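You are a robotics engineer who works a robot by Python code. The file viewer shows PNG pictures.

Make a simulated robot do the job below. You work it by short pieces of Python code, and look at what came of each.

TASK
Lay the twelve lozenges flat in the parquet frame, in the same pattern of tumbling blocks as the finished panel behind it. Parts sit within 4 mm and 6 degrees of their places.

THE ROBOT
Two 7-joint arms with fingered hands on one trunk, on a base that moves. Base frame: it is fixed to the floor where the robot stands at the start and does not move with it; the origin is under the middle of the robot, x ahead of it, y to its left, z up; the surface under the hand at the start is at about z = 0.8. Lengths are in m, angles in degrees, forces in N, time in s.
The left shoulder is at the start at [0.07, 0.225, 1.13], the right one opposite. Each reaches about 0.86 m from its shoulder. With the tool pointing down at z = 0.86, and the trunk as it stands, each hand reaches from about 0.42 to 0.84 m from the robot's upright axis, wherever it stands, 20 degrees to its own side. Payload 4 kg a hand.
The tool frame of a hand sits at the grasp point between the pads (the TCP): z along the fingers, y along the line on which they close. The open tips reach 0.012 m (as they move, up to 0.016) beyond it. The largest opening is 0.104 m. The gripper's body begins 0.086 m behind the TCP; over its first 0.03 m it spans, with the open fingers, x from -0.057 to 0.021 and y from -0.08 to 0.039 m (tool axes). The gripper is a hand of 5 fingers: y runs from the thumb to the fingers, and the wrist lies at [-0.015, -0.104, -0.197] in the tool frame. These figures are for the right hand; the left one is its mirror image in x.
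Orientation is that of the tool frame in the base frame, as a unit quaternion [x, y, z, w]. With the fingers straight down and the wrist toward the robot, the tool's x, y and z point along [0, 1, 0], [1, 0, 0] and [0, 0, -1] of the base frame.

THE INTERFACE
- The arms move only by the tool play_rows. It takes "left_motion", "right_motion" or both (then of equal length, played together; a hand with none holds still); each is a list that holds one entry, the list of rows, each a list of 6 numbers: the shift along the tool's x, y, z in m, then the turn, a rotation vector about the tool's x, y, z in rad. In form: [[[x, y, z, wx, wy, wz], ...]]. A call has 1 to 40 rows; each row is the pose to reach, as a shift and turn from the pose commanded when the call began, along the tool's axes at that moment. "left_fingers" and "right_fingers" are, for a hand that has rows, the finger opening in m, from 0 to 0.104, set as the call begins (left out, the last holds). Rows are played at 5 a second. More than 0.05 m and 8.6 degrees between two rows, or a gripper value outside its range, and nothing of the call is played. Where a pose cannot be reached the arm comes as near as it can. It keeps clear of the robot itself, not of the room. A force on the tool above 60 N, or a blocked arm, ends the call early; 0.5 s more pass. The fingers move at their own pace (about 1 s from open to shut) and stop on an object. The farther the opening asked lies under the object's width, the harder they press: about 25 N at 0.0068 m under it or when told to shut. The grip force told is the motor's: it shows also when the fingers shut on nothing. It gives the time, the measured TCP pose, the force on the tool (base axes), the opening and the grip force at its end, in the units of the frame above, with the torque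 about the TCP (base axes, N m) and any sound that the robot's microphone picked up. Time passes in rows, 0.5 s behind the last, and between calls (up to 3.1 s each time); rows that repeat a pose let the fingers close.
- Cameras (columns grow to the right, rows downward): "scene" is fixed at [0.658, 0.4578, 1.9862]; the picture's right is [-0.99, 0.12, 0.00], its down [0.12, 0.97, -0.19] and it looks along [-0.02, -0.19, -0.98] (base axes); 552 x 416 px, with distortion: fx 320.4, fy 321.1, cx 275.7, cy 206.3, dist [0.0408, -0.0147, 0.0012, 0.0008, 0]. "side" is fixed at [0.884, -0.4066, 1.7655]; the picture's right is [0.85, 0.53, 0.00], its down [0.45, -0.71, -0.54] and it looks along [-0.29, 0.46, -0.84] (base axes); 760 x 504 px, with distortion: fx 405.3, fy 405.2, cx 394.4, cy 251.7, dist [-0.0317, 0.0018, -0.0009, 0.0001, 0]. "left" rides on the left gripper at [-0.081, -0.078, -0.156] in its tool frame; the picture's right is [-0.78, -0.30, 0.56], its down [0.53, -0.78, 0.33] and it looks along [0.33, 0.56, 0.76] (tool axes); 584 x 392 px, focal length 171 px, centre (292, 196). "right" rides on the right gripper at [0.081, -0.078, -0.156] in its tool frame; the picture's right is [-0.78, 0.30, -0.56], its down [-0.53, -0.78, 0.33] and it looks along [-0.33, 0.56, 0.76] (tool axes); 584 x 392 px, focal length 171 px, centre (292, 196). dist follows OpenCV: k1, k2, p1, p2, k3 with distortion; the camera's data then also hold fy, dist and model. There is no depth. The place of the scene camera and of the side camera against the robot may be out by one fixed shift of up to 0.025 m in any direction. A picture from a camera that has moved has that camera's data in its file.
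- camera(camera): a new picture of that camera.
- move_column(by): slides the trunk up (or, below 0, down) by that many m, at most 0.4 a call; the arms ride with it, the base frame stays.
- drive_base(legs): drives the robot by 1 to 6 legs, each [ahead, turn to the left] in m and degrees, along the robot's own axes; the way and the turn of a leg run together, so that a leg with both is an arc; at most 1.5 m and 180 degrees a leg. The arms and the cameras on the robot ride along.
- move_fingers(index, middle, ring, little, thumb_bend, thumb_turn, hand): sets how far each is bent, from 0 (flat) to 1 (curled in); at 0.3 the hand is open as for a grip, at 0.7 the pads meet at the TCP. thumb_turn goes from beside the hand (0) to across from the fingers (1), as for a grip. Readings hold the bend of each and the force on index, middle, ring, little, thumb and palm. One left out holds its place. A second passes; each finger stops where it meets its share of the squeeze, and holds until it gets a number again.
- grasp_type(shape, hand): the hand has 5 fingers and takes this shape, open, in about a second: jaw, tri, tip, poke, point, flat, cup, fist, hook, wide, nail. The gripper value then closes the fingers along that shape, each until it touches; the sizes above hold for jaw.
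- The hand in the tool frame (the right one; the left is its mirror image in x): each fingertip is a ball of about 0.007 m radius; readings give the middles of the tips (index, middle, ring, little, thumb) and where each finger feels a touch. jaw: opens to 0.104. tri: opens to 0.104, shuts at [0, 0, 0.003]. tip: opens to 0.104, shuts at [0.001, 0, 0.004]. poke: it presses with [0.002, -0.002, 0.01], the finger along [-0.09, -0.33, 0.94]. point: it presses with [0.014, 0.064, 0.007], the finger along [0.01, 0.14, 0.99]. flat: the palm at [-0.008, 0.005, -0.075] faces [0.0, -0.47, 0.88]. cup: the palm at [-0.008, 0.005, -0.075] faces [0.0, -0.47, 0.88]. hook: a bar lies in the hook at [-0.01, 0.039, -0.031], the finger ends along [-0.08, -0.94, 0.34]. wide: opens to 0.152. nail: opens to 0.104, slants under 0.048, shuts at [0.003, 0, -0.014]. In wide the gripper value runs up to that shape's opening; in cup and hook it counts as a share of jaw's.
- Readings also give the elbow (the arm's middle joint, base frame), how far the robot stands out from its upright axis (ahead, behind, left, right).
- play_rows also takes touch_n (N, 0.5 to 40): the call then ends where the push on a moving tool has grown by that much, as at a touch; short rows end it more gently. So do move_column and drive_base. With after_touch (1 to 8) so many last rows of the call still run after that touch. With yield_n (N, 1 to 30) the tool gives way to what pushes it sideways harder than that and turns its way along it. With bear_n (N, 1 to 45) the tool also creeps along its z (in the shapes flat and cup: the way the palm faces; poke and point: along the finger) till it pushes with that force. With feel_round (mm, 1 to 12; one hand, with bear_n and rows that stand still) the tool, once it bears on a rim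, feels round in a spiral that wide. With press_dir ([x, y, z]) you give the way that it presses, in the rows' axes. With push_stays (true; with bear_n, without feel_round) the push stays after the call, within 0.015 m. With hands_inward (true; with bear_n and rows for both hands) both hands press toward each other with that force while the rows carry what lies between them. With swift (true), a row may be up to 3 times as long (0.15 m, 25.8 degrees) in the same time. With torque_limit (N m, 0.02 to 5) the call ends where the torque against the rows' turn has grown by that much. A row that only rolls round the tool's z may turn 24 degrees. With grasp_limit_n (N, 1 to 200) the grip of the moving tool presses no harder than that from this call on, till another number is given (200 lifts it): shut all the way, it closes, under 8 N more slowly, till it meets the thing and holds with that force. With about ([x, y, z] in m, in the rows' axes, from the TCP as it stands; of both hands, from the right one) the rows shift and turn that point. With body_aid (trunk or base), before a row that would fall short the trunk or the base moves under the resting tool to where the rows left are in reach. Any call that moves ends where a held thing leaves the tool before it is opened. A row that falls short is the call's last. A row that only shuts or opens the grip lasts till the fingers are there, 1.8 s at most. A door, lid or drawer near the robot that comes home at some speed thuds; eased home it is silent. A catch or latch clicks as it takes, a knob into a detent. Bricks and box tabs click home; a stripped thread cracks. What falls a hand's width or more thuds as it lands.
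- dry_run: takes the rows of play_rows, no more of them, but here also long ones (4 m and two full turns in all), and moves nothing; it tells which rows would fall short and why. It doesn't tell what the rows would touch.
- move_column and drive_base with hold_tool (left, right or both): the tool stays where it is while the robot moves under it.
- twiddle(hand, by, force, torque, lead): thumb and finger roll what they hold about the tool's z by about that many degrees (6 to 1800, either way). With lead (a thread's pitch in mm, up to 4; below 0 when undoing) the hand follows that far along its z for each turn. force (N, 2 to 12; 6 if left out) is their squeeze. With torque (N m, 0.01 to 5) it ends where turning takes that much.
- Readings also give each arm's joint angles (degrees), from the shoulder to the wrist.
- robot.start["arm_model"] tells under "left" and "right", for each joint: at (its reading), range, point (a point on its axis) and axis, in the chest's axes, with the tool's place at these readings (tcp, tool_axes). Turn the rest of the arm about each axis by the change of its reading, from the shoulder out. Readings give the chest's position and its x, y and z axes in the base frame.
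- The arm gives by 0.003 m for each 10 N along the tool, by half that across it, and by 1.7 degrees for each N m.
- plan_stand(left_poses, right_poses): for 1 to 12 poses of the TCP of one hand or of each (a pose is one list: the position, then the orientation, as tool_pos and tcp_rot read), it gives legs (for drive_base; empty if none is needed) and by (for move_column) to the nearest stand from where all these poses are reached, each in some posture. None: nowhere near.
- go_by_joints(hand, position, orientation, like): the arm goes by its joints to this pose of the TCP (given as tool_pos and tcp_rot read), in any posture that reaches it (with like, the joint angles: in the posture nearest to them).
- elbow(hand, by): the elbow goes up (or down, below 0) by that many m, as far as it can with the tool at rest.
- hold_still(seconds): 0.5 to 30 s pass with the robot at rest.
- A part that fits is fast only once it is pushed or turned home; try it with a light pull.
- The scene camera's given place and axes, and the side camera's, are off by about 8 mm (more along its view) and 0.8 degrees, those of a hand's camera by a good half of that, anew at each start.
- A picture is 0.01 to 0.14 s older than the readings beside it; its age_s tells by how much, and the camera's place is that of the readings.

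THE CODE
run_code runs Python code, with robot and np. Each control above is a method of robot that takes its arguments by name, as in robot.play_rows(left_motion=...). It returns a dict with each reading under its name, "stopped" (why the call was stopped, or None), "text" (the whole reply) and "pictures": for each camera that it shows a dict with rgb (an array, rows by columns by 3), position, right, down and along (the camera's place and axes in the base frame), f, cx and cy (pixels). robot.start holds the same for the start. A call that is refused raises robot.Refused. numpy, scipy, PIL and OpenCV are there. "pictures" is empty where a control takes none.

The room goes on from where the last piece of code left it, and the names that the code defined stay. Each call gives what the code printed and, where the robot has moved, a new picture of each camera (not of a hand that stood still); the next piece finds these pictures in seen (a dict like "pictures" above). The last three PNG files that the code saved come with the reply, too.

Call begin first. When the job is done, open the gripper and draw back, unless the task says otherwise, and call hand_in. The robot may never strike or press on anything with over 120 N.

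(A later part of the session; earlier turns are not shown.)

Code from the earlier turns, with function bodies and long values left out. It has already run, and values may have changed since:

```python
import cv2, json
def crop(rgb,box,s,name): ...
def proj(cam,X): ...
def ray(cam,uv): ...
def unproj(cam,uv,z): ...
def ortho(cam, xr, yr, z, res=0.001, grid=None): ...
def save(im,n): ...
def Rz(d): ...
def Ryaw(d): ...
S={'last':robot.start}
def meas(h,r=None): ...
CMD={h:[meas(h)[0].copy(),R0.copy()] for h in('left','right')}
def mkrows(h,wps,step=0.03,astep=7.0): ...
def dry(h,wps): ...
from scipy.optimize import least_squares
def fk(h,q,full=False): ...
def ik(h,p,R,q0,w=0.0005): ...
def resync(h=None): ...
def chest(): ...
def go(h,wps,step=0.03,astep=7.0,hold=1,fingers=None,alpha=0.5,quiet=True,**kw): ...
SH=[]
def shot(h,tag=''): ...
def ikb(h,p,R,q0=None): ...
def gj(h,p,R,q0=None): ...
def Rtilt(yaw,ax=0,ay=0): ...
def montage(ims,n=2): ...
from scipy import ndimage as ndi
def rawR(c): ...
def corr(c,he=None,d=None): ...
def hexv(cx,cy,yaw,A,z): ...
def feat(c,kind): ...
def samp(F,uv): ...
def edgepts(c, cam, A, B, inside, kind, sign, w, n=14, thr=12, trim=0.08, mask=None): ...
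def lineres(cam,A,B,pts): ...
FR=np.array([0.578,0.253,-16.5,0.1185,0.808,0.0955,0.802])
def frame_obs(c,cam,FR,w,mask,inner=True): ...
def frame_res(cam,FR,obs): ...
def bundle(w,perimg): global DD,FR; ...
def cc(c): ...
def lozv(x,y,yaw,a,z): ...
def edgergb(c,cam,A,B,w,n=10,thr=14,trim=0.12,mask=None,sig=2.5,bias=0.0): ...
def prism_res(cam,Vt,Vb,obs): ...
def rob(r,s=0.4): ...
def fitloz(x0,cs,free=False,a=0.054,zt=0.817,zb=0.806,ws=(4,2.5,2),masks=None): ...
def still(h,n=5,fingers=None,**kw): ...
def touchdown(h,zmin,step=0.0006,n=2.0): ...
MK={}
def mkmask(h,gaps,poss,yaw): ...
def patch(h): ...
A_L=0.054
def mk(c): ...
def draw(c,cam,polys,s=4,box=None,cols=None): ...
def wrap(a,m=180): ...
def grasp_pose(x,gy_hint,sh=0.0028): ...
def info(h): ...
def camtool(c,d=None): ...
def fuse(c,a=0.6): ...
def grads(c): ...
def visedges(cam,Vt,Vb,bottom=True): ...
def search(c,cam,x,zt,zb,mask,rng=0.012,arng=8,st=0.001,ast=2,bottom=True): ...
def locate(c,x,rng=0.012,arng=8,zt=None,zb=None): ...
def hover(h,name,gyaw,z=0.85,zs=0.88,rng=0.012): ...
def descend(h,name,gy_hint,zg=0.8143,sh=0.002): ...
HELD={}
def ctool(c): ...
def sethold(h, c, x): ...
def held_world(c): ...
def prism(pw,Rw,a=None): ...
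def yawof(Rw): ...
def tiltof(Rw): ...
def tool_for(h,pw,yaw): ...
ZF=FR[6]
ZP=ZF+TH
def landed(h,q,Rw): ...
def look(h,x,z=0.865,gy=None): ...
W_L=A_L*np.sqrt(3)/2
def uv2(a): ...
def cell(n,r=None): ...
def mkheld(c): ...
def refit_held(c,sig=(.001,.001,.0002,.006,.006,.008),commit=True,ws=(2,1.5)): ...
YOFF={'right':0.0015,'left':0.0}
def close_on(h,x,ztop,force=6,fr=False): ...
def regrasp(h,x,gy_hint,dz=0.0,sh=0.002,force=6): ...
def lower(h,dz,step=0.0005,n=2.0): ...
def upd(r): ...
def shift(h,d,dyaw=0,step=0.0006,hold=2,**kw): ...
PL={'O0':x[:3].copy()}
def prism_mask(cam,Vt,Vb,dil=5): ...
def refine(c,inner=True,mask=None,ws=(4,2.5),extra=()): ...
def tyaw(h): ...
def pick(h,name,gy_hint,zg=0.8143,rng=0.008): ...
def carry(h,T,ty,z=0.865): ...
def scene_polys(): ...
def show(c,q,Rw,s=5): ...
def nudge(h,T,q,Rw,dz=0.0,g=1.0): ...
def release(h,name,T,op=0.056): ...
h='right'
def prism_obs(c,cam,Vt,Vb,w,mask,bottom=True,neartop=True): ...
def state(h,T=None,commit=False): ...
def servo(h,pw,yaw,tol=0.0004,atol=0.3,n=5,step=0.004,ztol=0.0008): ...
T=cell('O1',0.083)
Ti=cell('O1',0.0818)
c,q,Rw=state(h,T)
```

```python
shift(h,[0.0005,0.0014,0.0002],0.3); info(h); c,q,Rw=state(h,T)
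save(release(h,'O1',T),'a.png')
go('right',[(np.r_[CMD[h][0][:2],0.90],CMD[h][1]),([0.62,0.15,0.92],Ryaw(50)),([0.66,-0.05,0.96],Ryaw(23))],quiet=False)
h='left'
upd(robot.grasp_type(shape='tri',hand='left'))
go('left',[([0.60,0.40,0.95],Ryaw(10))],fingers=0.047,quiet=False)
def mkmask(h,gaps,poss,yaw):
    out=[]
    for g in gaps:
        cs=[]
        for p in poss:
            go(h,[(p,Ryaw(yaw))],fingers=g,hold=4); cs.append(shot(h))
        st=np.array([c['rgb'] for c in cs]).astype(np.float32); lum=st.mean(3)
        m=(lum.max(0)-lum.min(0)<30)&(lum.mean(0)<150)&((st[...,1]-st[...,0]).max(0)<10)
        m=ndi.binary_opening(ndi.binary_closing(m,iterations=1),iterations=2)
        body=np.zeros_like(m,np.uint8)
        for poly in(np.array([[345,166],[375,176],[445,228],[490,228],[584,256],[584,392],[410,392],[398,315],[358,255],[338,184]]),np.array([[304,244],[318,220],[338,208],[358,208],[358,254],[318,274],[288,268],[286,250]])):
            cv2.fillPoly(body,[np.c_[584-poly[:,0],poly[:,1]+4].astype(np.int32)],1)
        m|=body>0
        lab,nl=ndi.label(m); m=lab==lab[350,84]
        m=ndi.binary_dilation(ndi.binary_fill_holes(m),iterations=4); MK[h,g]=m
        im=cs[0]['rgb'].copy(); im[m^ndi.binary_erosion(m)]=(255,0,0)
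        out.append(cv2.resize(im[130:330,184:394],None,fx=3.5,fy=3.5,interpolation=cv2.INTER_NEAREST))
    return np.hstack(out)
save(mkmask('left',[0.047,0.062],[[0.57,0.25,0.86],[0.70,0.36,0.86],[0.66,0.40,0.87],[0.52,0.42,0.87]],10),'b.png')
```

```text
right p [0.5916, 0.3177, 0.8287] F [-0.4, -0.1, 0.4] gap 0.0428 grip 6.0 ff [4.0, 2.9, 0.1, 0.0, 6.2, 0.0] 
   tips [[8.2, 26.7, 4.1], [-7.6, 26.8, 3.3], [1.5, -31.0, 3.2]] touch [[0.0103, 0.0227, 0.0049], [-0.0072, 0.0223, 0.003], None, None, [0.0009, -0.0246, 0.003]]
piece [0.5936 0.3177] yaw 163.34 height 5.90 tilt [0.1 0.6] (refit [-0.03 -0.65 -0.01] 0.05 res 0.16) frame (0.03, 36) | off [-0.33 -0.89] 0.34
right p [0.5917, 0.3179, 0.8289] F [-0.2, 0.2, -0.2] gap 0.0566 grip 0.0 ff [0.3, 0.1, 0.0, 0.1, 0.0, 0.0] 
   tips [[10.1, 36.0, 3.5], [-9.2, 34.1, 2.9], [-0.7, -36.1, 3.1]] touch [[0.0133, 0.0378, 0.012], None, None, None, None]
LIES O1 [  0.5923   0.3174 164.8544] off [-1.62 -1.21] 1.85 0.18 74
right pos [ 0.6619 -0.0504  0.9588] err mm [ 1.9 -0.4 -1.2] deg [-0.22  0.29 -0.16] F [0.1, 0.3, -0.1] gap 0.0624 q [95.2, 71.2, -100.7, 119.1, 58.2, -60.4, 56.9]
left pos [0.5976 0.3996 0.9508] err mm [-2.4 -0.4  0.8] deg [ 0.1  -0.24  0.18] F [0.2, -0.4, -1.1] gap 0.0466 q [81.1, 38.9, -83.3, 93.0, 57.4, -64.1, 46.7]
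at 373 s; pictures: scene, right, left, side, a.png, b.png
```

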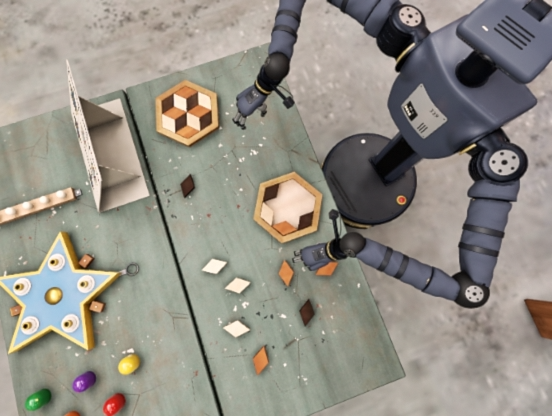

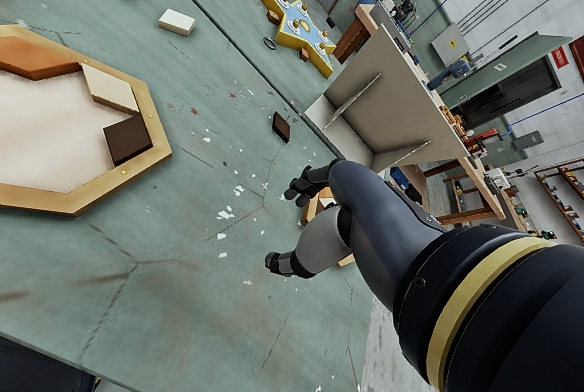

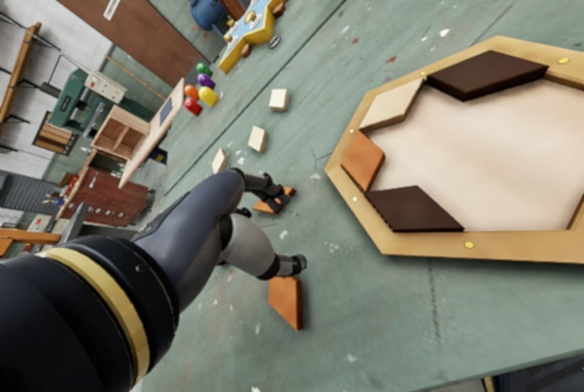

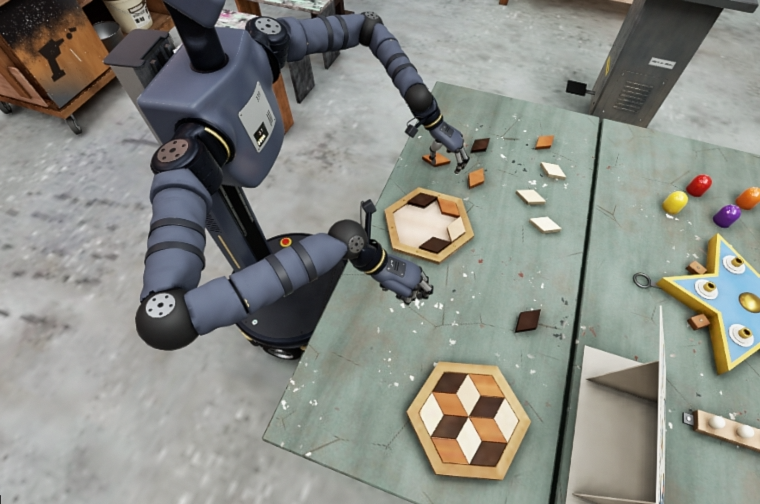

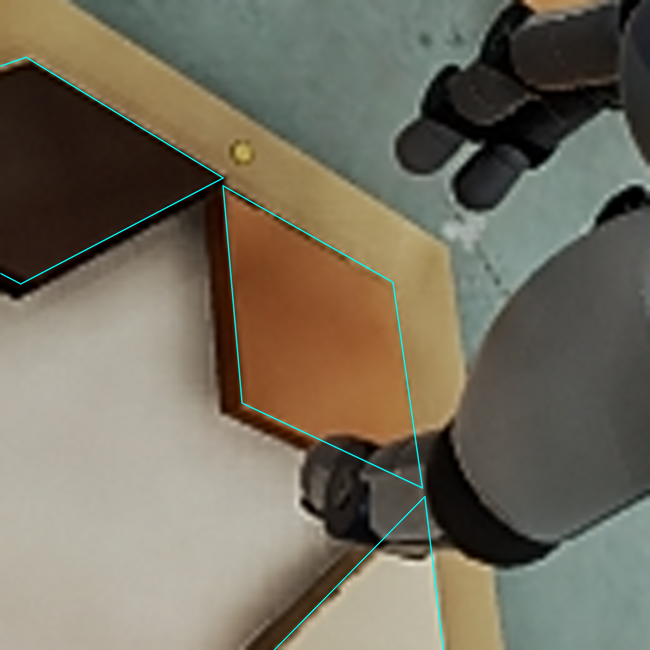

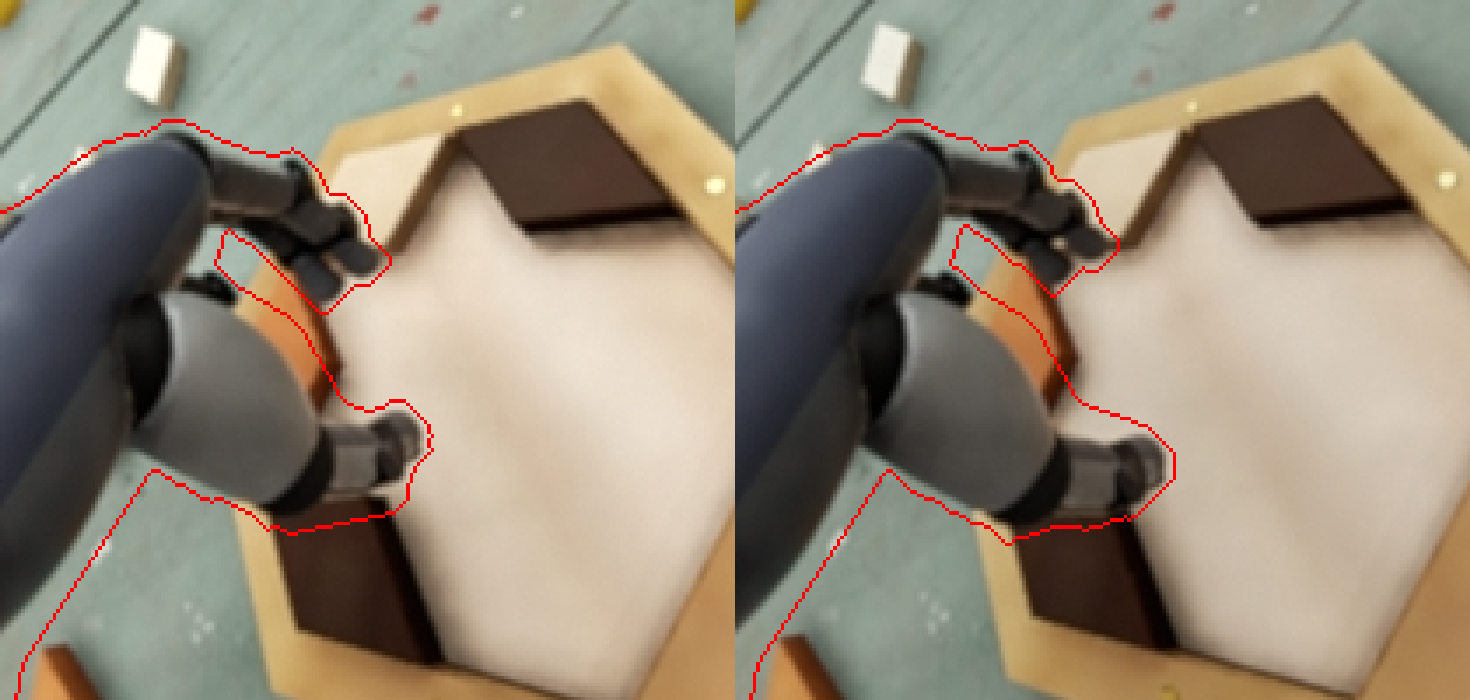

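```python
for n,ys in(('O4',(-77,43)),('S0',(43,-77)),('S1',(-17,)),('S5',(-17,43)),('S2',(43,-17)),('S3',(43,-77)),('S4',(-17,-77)),('O3',(43,-17))):
    T=cell(n)
    for y in ys:
        r=dry('left',[(np.r_[T[:2],0.87],Ryaw(y)),(np.r_[T[:2],0.828],Ryaw(y))])
        print(n,y,r['text'].split('\n')[0][:200])
```

```text
O4 -77 every row is in reach
O4 43 every row is in reach
S0 43 every row is in reach
S0 -77 every row is in reach
S1 -17 every row is in reach
S5 -17 every row is in reach
S5 43 every row is in reach
S2 43 every row is in reach
S2 -17 every row is in reach
S3 43 every row is in reach
S3 -77 every row is in reach
S4 -17 every row is in reach
S4 -77 every row is in reach
O3 43 every row is in reach
O3 -17 every row is in reach
at 373 s; pictures: scene, side
```

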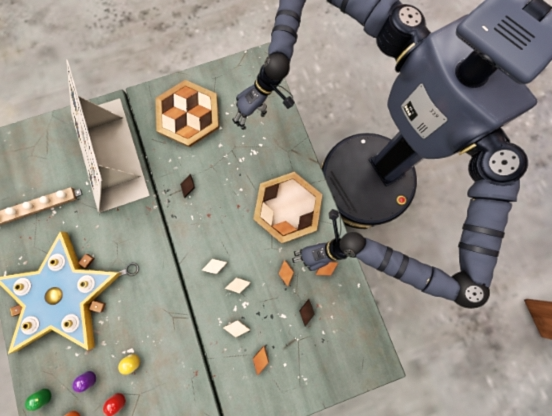

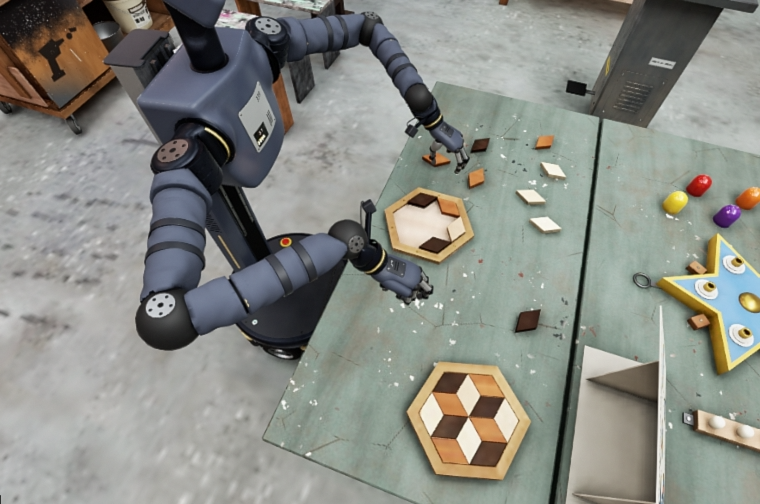

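```python
YOFF['right']=0.0008; YOFF['left']=0.0005
save(pick('left','O3',-40),'a.png')
```

```text
left pos [0.4612 0.4793 0.8447] err mm [ 0.8  1.3 -0.3] deg [-0.3   0.11 -0.01] F [0.3, -0.2, 0.1] gap 0.0597 q [69.5, 61.6, -85.8, 91.8, 105.4, -46.2, -43.8]
O3 was [ 0.4604  0.478  20.4   ] now [ 0.4622  0.4786 20.4821] 0.09 75
at [0.4617 0.4801 0.8138] [0.4612 0.4792 0.8135] want [0.4628 0.4795] 0.8143
left p [0.4613, 0.4791, 0.8135] F [0.3, 0.3, 0.1] gap 0.0427 grip 6.2 ff [2.9, 2.8, 0.0, 0.1, 5.6, 0.0] 
   tips [[-8.8, 27.5, 4.0], [8.2, 28.9, 4.2], [0.0, -29.4, 2.5]] touch [[-0.0095, 0.0226, 0.0032], [0.0076, 0.0232, 0.0035], None, None, [-0.0001, -0.0235, 0.0032]]
held [-1.3953 -0.4822 -1.0052] before y 1.1 refit [ 0.37 -0.38 -0.  ] -0.16 (0.16, [(0, 1, 13), (1, 1, 1), (0, 2, 20), (0, 3, 14)])
left p [0.4631, 0.4785, 0.8605] F [0.3, 0.4, -0.1] gap 0.0426 grip 6.1 ff [2.9, 2.8, 0.0, 0.0, 5.7, 0.0] 
   tips [[-8.8, 27.5, 4.0], [8.2, 28.9, 4.2], [0.0, -29.4, 2.5]] touch [[-0.0093, 0.0229, 0.0041], [0.0083, 0.0228, 0.0036], None, None, [-0.0008, -0.0239, 0.003]]
lifted refit [-0.22 -0.52 -0.03] [ 0.1 -0.2] 0.15
at 383 s; pictures: scene, left, side, a.png
```

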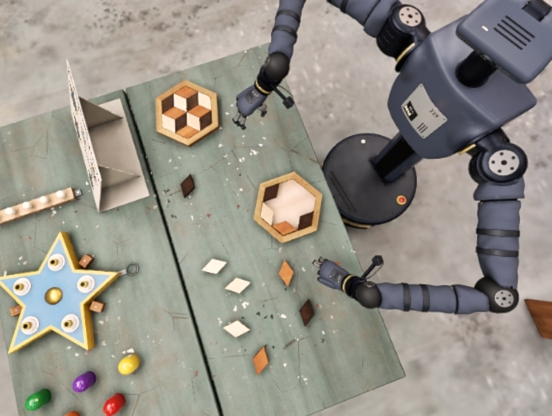

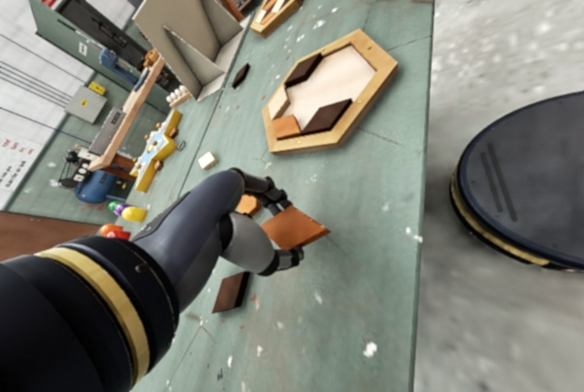

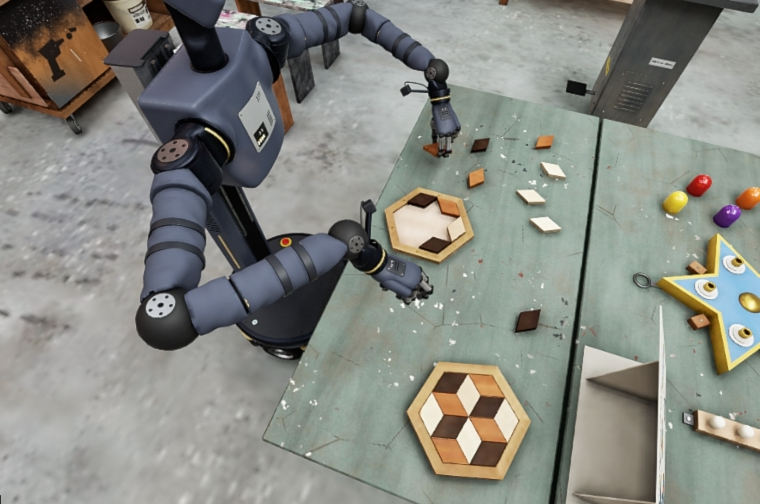

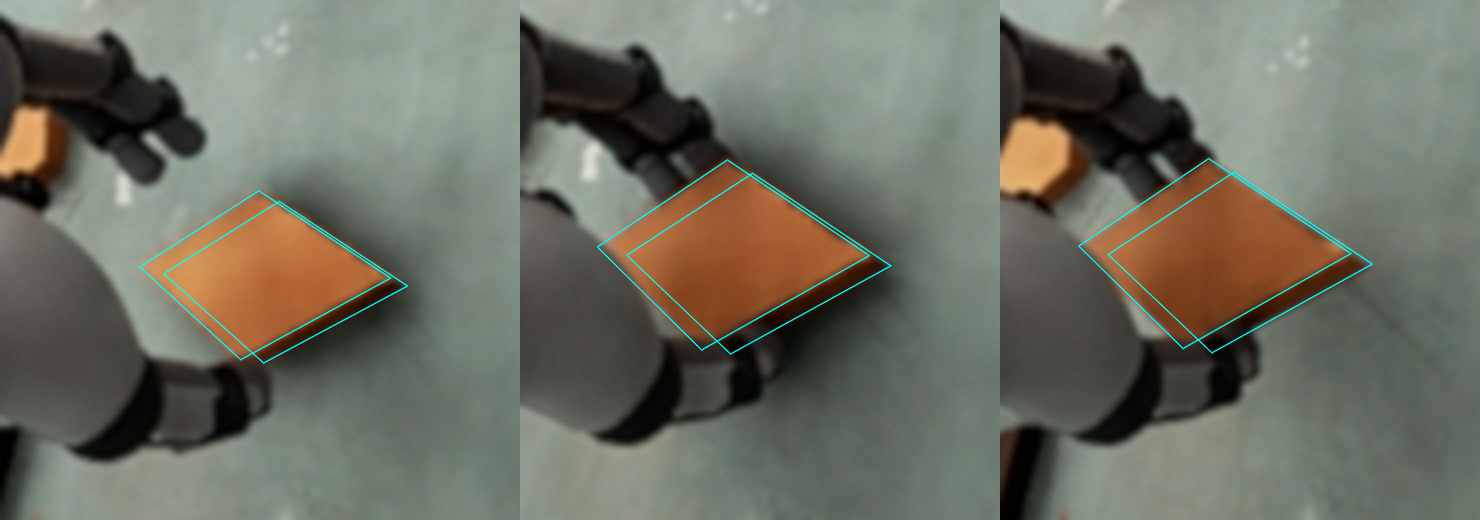

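```python
T=cell('O4',0.083); Ti=cell('O4',0.0820)
carry(h,T,-77)
c,q,Rw=servo(h,[Ti[0],Ti[1],ZP+0.017],T[2],step=0.008,tol=0.0006,atol=0.4)
r=lower(h,0.0155,step=0.0006)
c,q,Rw=state(h,T); save(show(c,q,Rw),'a.png')
```

```text
left pos [0.5483 0.1611 0.8659] err mm [0.9 1.1 1.9] deg [-0.27  0.32 -0.27] F [0.1, -0.9, -0.3] gap 0.0423 q [74.5, 18.7, -88.8, 82.6, 100.6, -55.0, -43.7]
tool yaw -76.93990192607538
 err [ 0.55 -0.71 -0.74] 0.15 tilt [ 0.1 -0.3] (refit [ 0.44  0.26 -0.05] 0.44 0.2 ) frame (0.06, 40) F [0.3, -0.1, 0.3]
 err [ 0.46 -0.09  0.57] -0.15 tilt [-0.3 -0.5] (refit [ 0.58  0.25 -0.04] 0.33 0.32 ) frame (0.05, 41) F [-0.8, -0.4, 0.3]
STOPPED: stopped in row 21 (left hand): the force on the tool changed by as much as was asked; the 
left p [0.549, 0.1596, 0.8297] F [0.1, 0.1, 0.7] gap 0.0416 grip 5.9 ff [2.8, 3.9, 0.1, 0.0, 5.7, 0.1] 
   tips [[-8.8, 27.5, 4.0], [9.3, 28.2, 3.3], [0.0, -29.4, 2.5]] touch [[-0.0089, 0.0224, 0.0038], [0.01, 0.0237, 0.0064], None, None, [-0.0001, -0.0237, 0.0035]]
piece [0.5459 0.1605] yaw -17.11 height 7.10 tilt [-0.3 -0.5] (refit [ 0.09  0.65 -0.02] 0.16 res 0.14) frame (0.04, 40) | off [0.49 0.63] -0.11
at 394 s; pictures: scene, left, side, a.png
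```

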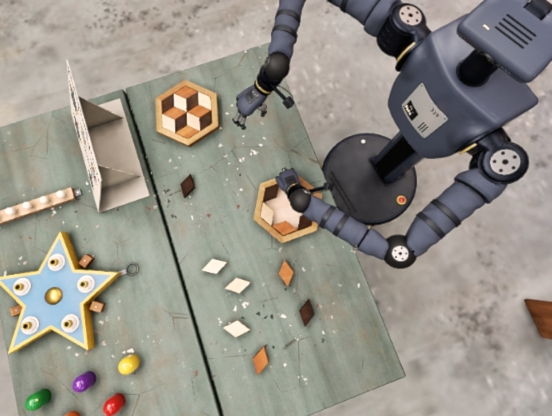

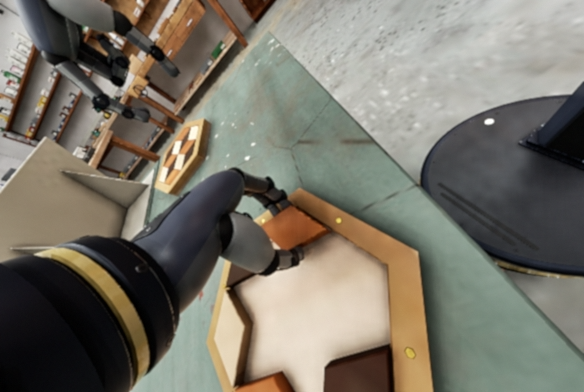

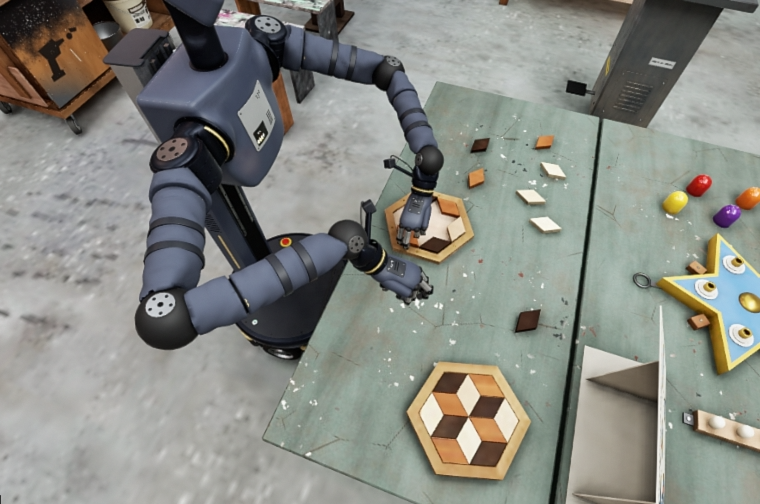

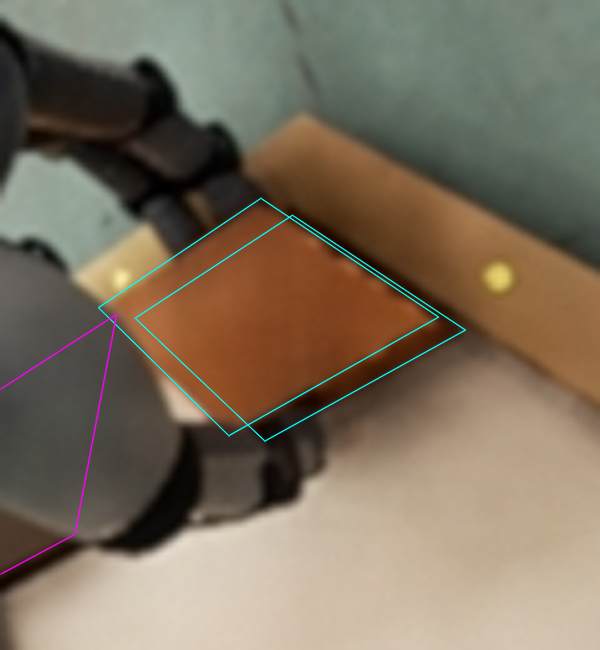

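```python
shift(h,[-0.0005,-0.0008,0.0002]); c,q,Rw=state(h,T)
save(release(h,'O4',T),'a.png')
go('left',[(np.r_[CMD[h][0][:2],0.90],CMD[h][1]),([0.56,0.35,0.93],Ryaw(-30)),([0.55,0.55,0.96],Ryaw(20))],quiet=False)
def inside_occluded(cam,X,others):
    return None
def survey_fit(cs,ws=(3,2,1.5),names=None,verbose=True):
    cams=[cc(c) for c in cs]
    for name in (names or list(PL)):
        x=np.array(PL[name][:3],float)
        for w in ws:
            OB=[]
            for c,cam in zip(cs,cams):
                ob=[]; Vt=lozv(*x,A_L,ZP); Vb=lozv(*x,A_L,ZF)
                for t,k,p in prism_obs(c,cam,Vt,Vb,w,mk(c)):
                    A,B=Vt[k],Vt[(k+1)%4]; mid=(A+B)/2; out=mid+(mid-Vt.mean(0))*0.5
                    wall=np.max([(out[:2]-FR[:2])@uv2(FR[2]+60*j) for j in range(6)])>FR[5]
                    nb=any(cv2.pointPolygonTest((lozv(*y[:3],A_L,0)[:,:2]*1000).astype(np.float32),tuple(map(float,out[:2]*1000)),False)>0 for n2,y in PL.items() if n2!=name)
                    nrm=np.r_[B[1]-A[1],A[0]-B[0],0]; nrm/=np.linalg.norm(nrm); dd=(cam['position']-A)@nrm
                    if (wall or nb) and t==1: continue
                    if wall and dd>-0.035: continue
                    ob.append((t,k,p))
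                OB.append(ob)
            f=lambda y: np.concatenate([prism_res(cam,lozv(*y,A_L,ZP),lozv(*y,A_L,ZF),o) for cam,o in zip(cams,OB)])
            s=least_squares(lambda y: np.r_[rob(f(y),0.4),(y-x)/[.003,.003,3]],x,x_scale=[.001,.001,1]); x=s.x
        r=f(x); T=cell(name,0.083 if name[0]=='O' else None); x[2]=T[2]+wrap(x[2]-T[2]); PL[name]=x
        th=FR[2]+60*int(name[1])+(30 if name[0]=='O' else 0); e=(x[:2]-T[:2])*1000
        if verbose: print(name,x,'radial %.2f tangential %.2f yaw %.2f'%(e@uv2(th),e@uv2(th+90),x[2]-T[2]),'res',round(np.median(abs(r)),2),len(r))
def top_view(c,z=None,res=0.0003,lines=True,R=0.115):
    z=z or ZP
    im=ortho(cc(c),(FR[0]-R,FR[0]+R),(FR[1]-R,FR[1]+R),z,res).copy()
    if lines:
        for V in scene_polys():
            uv=np.c_[(FR[1]+R-V[:,1])/res,(FR[0]+R-V[:,0])/res]; cv2.polylines(im,[(uv*16).astype(np.int32)],True,(0,255,255),1,cv2.LINE_AA,4)
    return im
def survey(h='right',views=None):
    views=views or [([0.67,0.20,0.87],20),([0.66,0.25,0.87],55),([0.62,0.30,0.87],90)]
    cs=[]
    for p,y in views:
        go(h,[(p,Ryaw(y))],hold=2,fingers=0.062); c=shot(h); refine(c); fuse(c); cs.append(c); print(c['q'],end=' ')
    print(); survey_fit(cs); return cs
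cs=survey()
save(np.hstack([top_view(cs[0]),top_view(cs[2])]),'b.png')
```

```text
piece [0.5452 0.1603] yaw -17.15 height 7.07 tilt [-0.4 -0.5] (refit [ 0.25  0.64 -0.02] 0.16 res 0.14) frame (0.06, 31) | off [-0.24  0.45] -0.15
left p [0.5463, 0.1598, 0.8287] F [0.4, -0.4, 0.9] gap 0.0572 grip 0.1 ff [0.0, 0.5, 0.0, 0.1, 0.0, 0.1] 
   tips [[-9.1, 34.9, 3.8], [8.1, 36.1, 3.6], [0.7, -36.2, 3.6]] touch [None, [0.0133, 0.0347, 0.0118], None, None, None]
LIES O4 [  0.5477   0.1615 344.3465] off [2.31 1.61] 1.35 0.15 72
left pos [0.5513 0.5489 0.9591] err mm [ 1.3 -1.1 -0.9] deg [-0.2  -0.28 -0.04] F [0.5, 0.3, -0.1] gap 0.0621 q [84.7, 54.0, -86.6, 89.3, 64.5, -58.5, 39.6]
(0.03, 44) (0.07, 61) (0.05, 55) 
O0 [  0.6503   0.258  102.2515] radial -0.19 tangential 0.18 yaw -0.75 res 0.1 243
O5 [  0.6265   0.1788 402.5586] radial -0.04 tangential 0.38 yaw -0.44 res 0.08 248
O2 [  0.5131   0.2999 223.4614] radial -0.05 tangential 0.04 yaw 0.46 res 0.09 267
O1 [  0.5923   0.3172 164.081 ] radial -1.77 tangential 1.12 yaw 1.08 res 0.27 268
O4 [  0.5469   0.1612 344.4327] radial -1.75 tangential 0.99 yaw 1.43 res 0.1 223
at 409 s; pictures: scene, right, left, side, a.png, b.png
```

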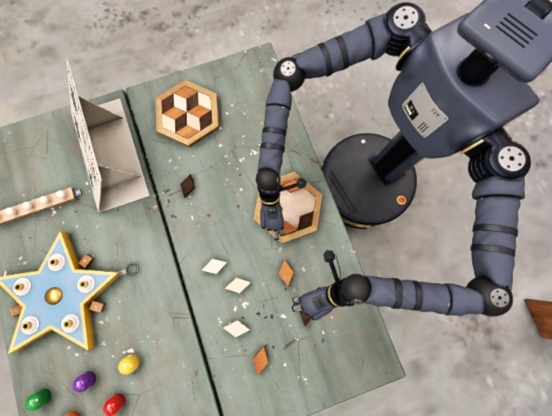

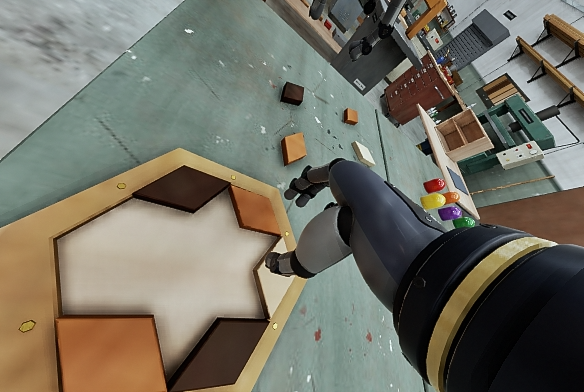

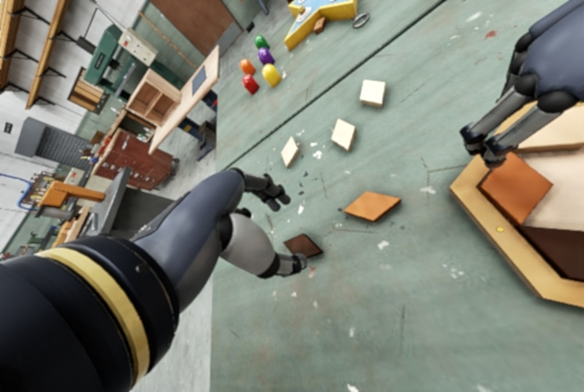

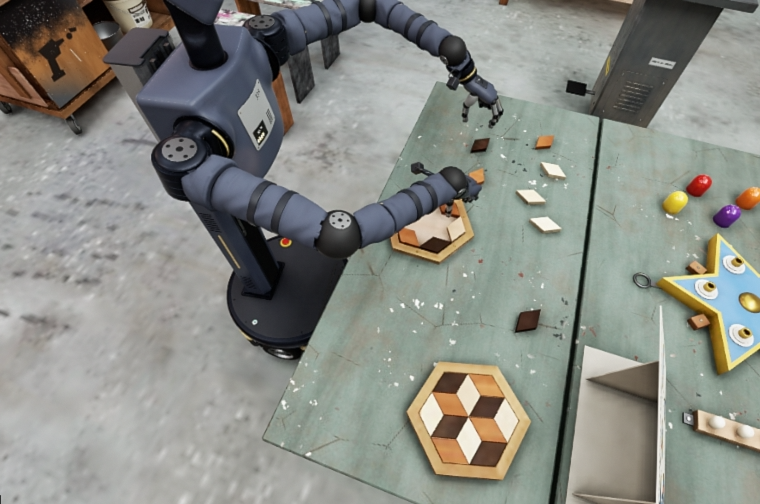

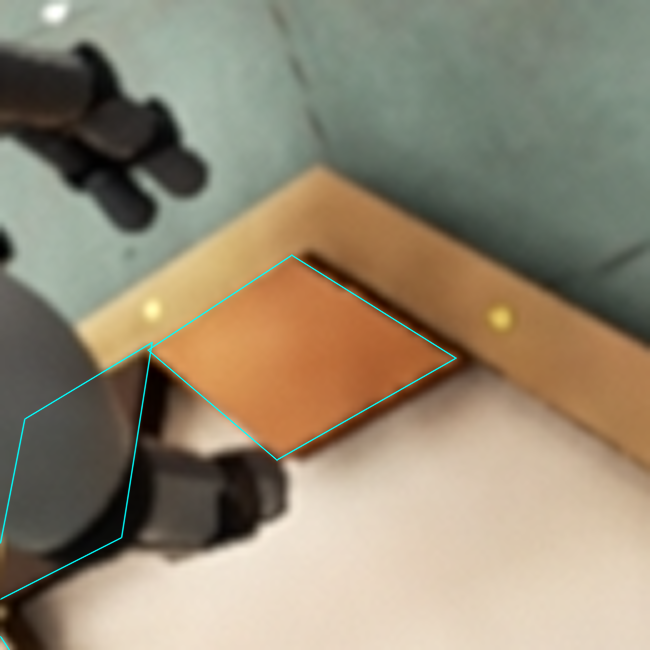

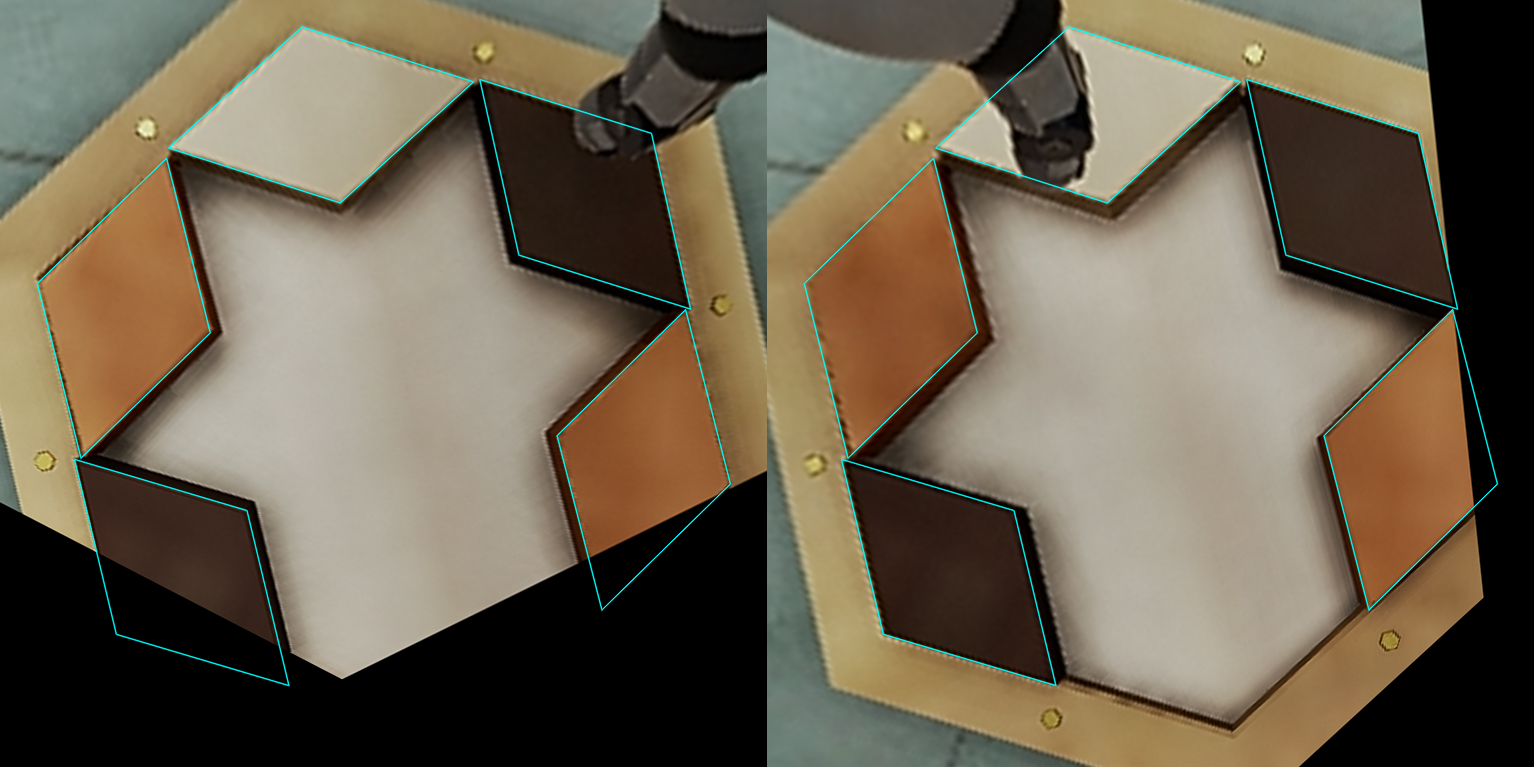

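```python
h='right'
go(h,[([0.58,0.24,0.88],Ryaw(60))],hold=1)
r=upd(robot.grasp_type(shape='poke',hand=h)); info(h); print(r[h+'_fingertips'])
c=shot(h); save(draw(c,cc(c),[],s=4,box=(200,140,400,320)),'a.png')
```

```text
right p [0.5803, 0.2398, 0.8788] F [-0.7, 0.0, -0.1] gap 0.0002 grip 0.1 ff [0.0, 0.0, 0.0, 0.0, 0.0, 0.1] 
   tips [[1.0, 6.9, 5.0], [-7.8, -3.1, -45.3], [9.7, 0.1, -39.0]] touch None
[[0.001, 0.0069, 0.005], [-0.0078, -0.0031, -0.0453], [-0.0249, -0.006, -0.0519], [-0.0405, -0.0078, -0.0547], [0.0097, 0.0001, -0.039]]
at 412 s; pictures: scene, right, side, a.png
```

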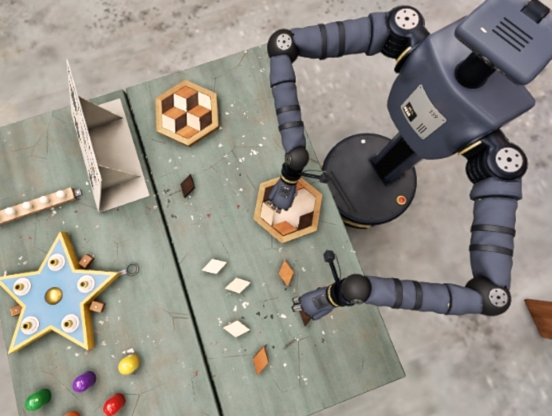

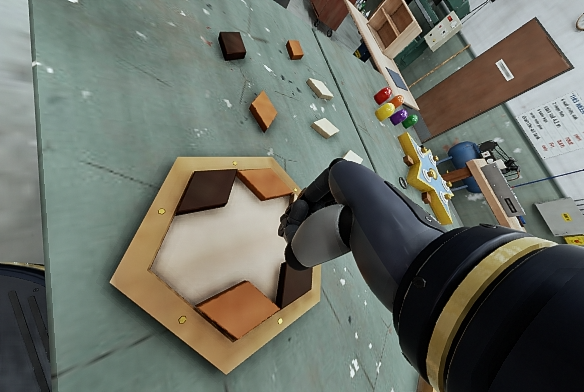

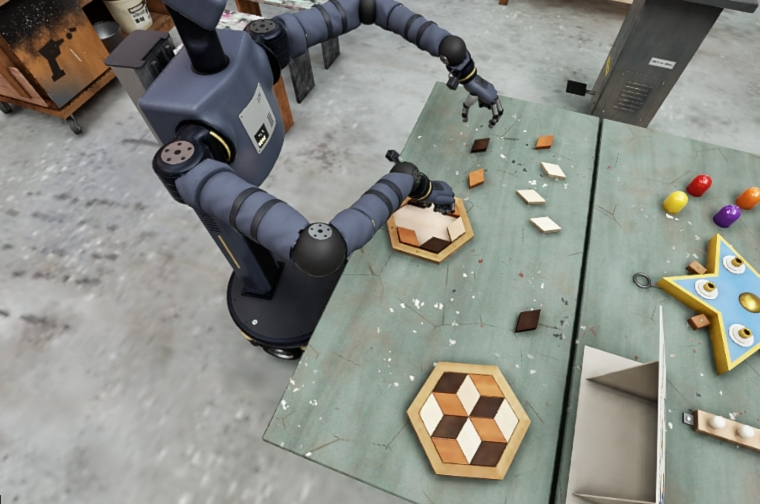

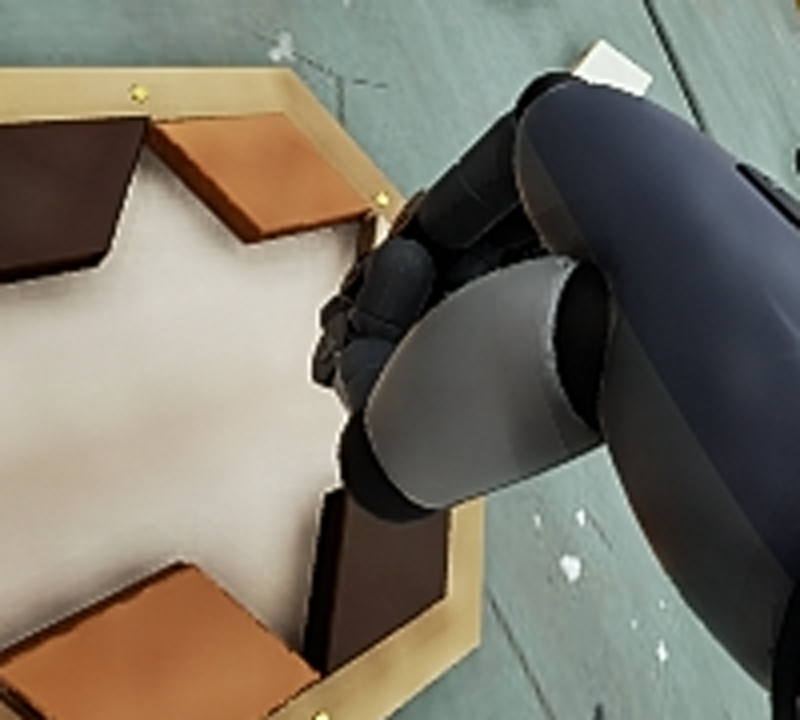

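```python
TIP={'right':np.array([0.001,0.0069,0.005]),'left':np.array([-0.001,0.0069,0.005])}
def tipgo(h,p,R,**kw): return go(h,[(np.asarray(p)-R@TIP[h],R)],**kw)
def push(h,s,nang,ty,maxd=0.005,gap=0.006,f=2.5,zc=None,step=0.0007):
    R=Ryaw(ty); n=uv2(nang); zc=zc or ZF+0.011
    a=np.r_[s-n*(0.007+gap),zc]; b=np.r_[s+n*(maxd-0.007),zc]
    p0,Rc=CMD[h]; zs=ZP+0.022
    wps=([(np.r_[p0[:2],zs],Rc)] if p0[2]<zs-0.002 else [])+[(np.r_[(a-R@TIP[h])[:2],zs],R)]
    go(h,wps,step=0.015,astep=6,hold=1,alpha=0); c=shot(h); refine(c); fuse(c,0.8)
    r=tipgo(h,a,R,step=0.003,hold=0,alpha=0,touch_n=4)
    if r.get('stopped'): info(h); print('touched on the way down'); shift(h,[0,0,0.015],step=0.005); return
    r=tipgo(h,b,R,step=step,hold=1,alpha=0,touch_n=f)
    p,Rm=meas(h); tip=p+Rm@np.array(r[h+'_fingertips'][0])
    print('push',nang,'tip beyond first side mm',round(((tip[:2]-s)@n+0.007)*1000,1),'F',r[h+'_wrist_force'],r[h+'_finger forces'][0],r.get(h+'_touch',[None])[0])
    if r.get('stopped'): CMD[h]=[np.r_[p[:2],(b-R@TIP[h])[2]],R]
    shift(h,np.r_[-n*0.004,0],step=0.002,hold=0); shift(h,[0,0,zs-CMD[h][0][2]],step=0.008,hold=0)
def sidept(x,nang,along=0.0):
    # point on the side that is pushed along nang, on the line through the centre, shifted to the left of the push by along
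    return np.array(x[:2])-uv2(nang)*W_L/2+uv2(nang+90)*along
for name,angs,ty in(('O1',(43,103),60),('O4',(223,283),60)):
    for a in angs: push(h,sidept(PL[name],a),a,ty)
c=shot(h); refine(c)
go(h,[(np.r_[CMD[h][0][:2],0.87],CMD[h][1])])
for n_ in('O1','O4'): PL[n_]=0.3*PL[n_]+0.7*cell(n_,0.083)
cs=survey(views=[([0.67,0.20,0.87],20),([0.66,0.25,0.87],55),([0.62,0.30,0.87],90)])
save(np.hstack([top_view(cs[0]),top_view(cs[2])]),'b.png')
```

```text
push 43 tip beyond first side mm -4.1 F [0.5, -1.1, 0.3] 0.0 None
push 103 tip beyond first side mm -0.9 F [0.3, 0.3, -0.2] 0.1 None
STOPPED: stopped in row 9 (right hand): the force on the tool changed by as much as was asked; the 
push 223 tip beyond first side mm 4.6 F [1.7, 1.7, -0.9] 3.2 [0.004, -0.0051, 0.0032]
STOPPED: stopped in row 11 (right hand): the force on the tool changed by as much as was asked; the
push 283 tip beyond first side mm 2.7 F [0.0, 0.5, -0.7] 0.9 [-0.0017, -0.0039, 0.0031]
(0.03, 44) (0.07, 56) (0.07, 48) 
O0 [  0.6503   0.2582 102.3917] radial -0.14 tangential 0.30 yaw -0.61 res 0.11 243
O5 [  0.6266   0.1789 402.6466] radial -0.07 tangential 0.45 yaw -0.35 res 0.11 244
O2 [  0.513    0.2999 223.5164] radial 0.01 tangential 0.00 yaw 0.52 res 0.09 268
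O1 [  0.5922   0.3188 163.2001] radial -0.30 tangential 1.75 yaw 0.20 res 0.16 262
O4 [  0.5458   0.1597 342.7969] radial 0.06 tangential 0.47 yaw -0.20 res 0.22 222
at 450 s; pictures: scene, right, side, b.png
```

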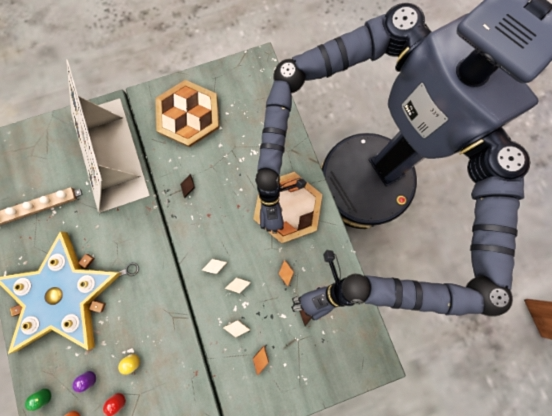

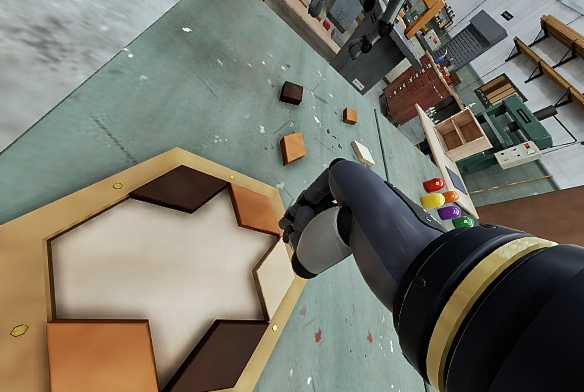

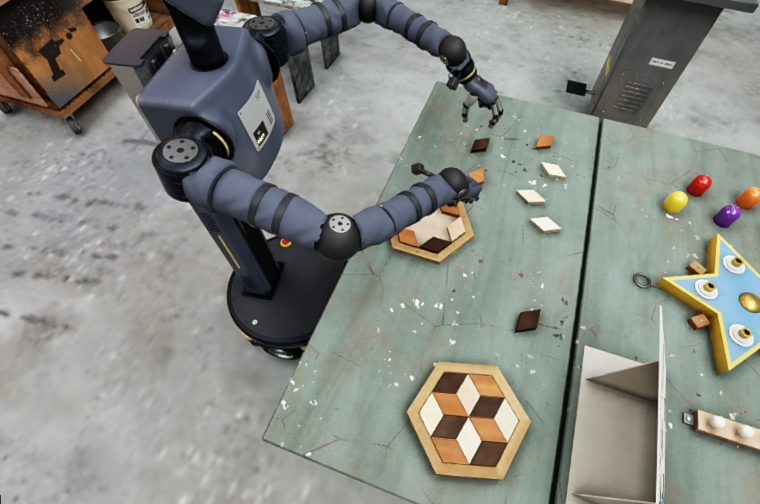

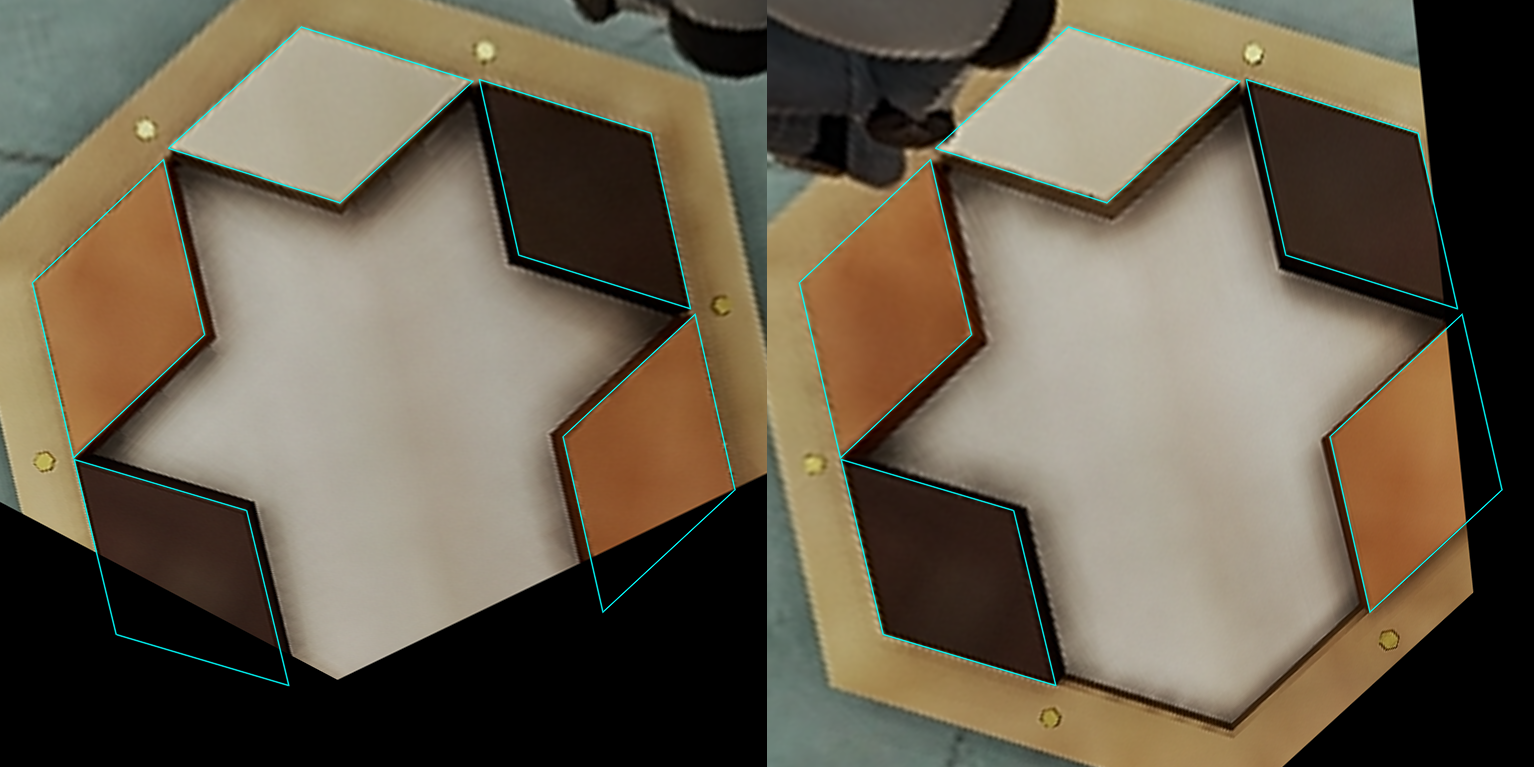

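```python
print(S['last'][h+'_fingertips'])
TIP[h]=np.array(S['last'][h+'_fingertips'][0]); TIP['left']=TIP[h]*[-1,1,1]
for a in (43,103,43): push(h,sidept(PL['O1'],a),a,60)
go(h,[(np.r_[CMD[h][0][:2],0.87],CMD[h][1])])
PL['O1']=0.3*PL['O1']+0.7*cell('O1',0.083)
cs=survey()
save(np.hstack([top_view(cs[0]),top_view(cs[2])]),'b.png')
```

```text
[[0.0024, 0.0009, 0.0027], [-0.0084, -0.0046, -0.0461], [-0.0248, -0.007, -0.0547], [-0.0372, -0.0086, -0.0623], [0.0061, -0.0031, -0.0413]]
STOPPED: stopped in row 17 (right hand): the force on the tool changed by as much as was asked; the
push 43 tip beyond first side mm -0.5 F [-1.9, -3.8, 0.0] 3.2 [-0.001, 0.006, 0.001]
STOPPED: stopped in row 11 (right hand): the force on the tool changed by as much as was asked; the
push 103 tip beyond first side mm -3.2 F [-0.2, -0.3, 0.9] 0.9 [0.0081, 0.0059, -0.0008]
STOPPED: stopped in row 16 (right hand): the force on the tool changed by as much as was asked; the
push 43 tip beyond first side mm -1.4 F [-0.8, -2.1, 1.2] 2.7 [-0.0002, 0.0058, -0.0001]
(0.03, 44) (0.07, 55) (0.06, 49) 
O0 [  0.6503   0.258  102.2848] radial -0.17 tangential 0.16 yaw -0.72 res 0.11 243
O5 [  0.6265   0.1788 402.5806] radial -0.05 tangential 0.40 yaw -0.42 res 0.1 246
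O2 [  0.5131   0.2999 223.4884] radial -0.02 tangential -0.01 yaw 0.49 res 0.1 268
O1 [  0.5942   0.3192 162.8972] radial 0.62 tangential -0.11 yaw -0.10 res 0.19 249
O4 [  0.5458   0.1596 342.8633] radial 0.15 tangential 0.48 yaw -0.14 res 0.14 235
at 481 s; pictures: scene, side, b.png
```

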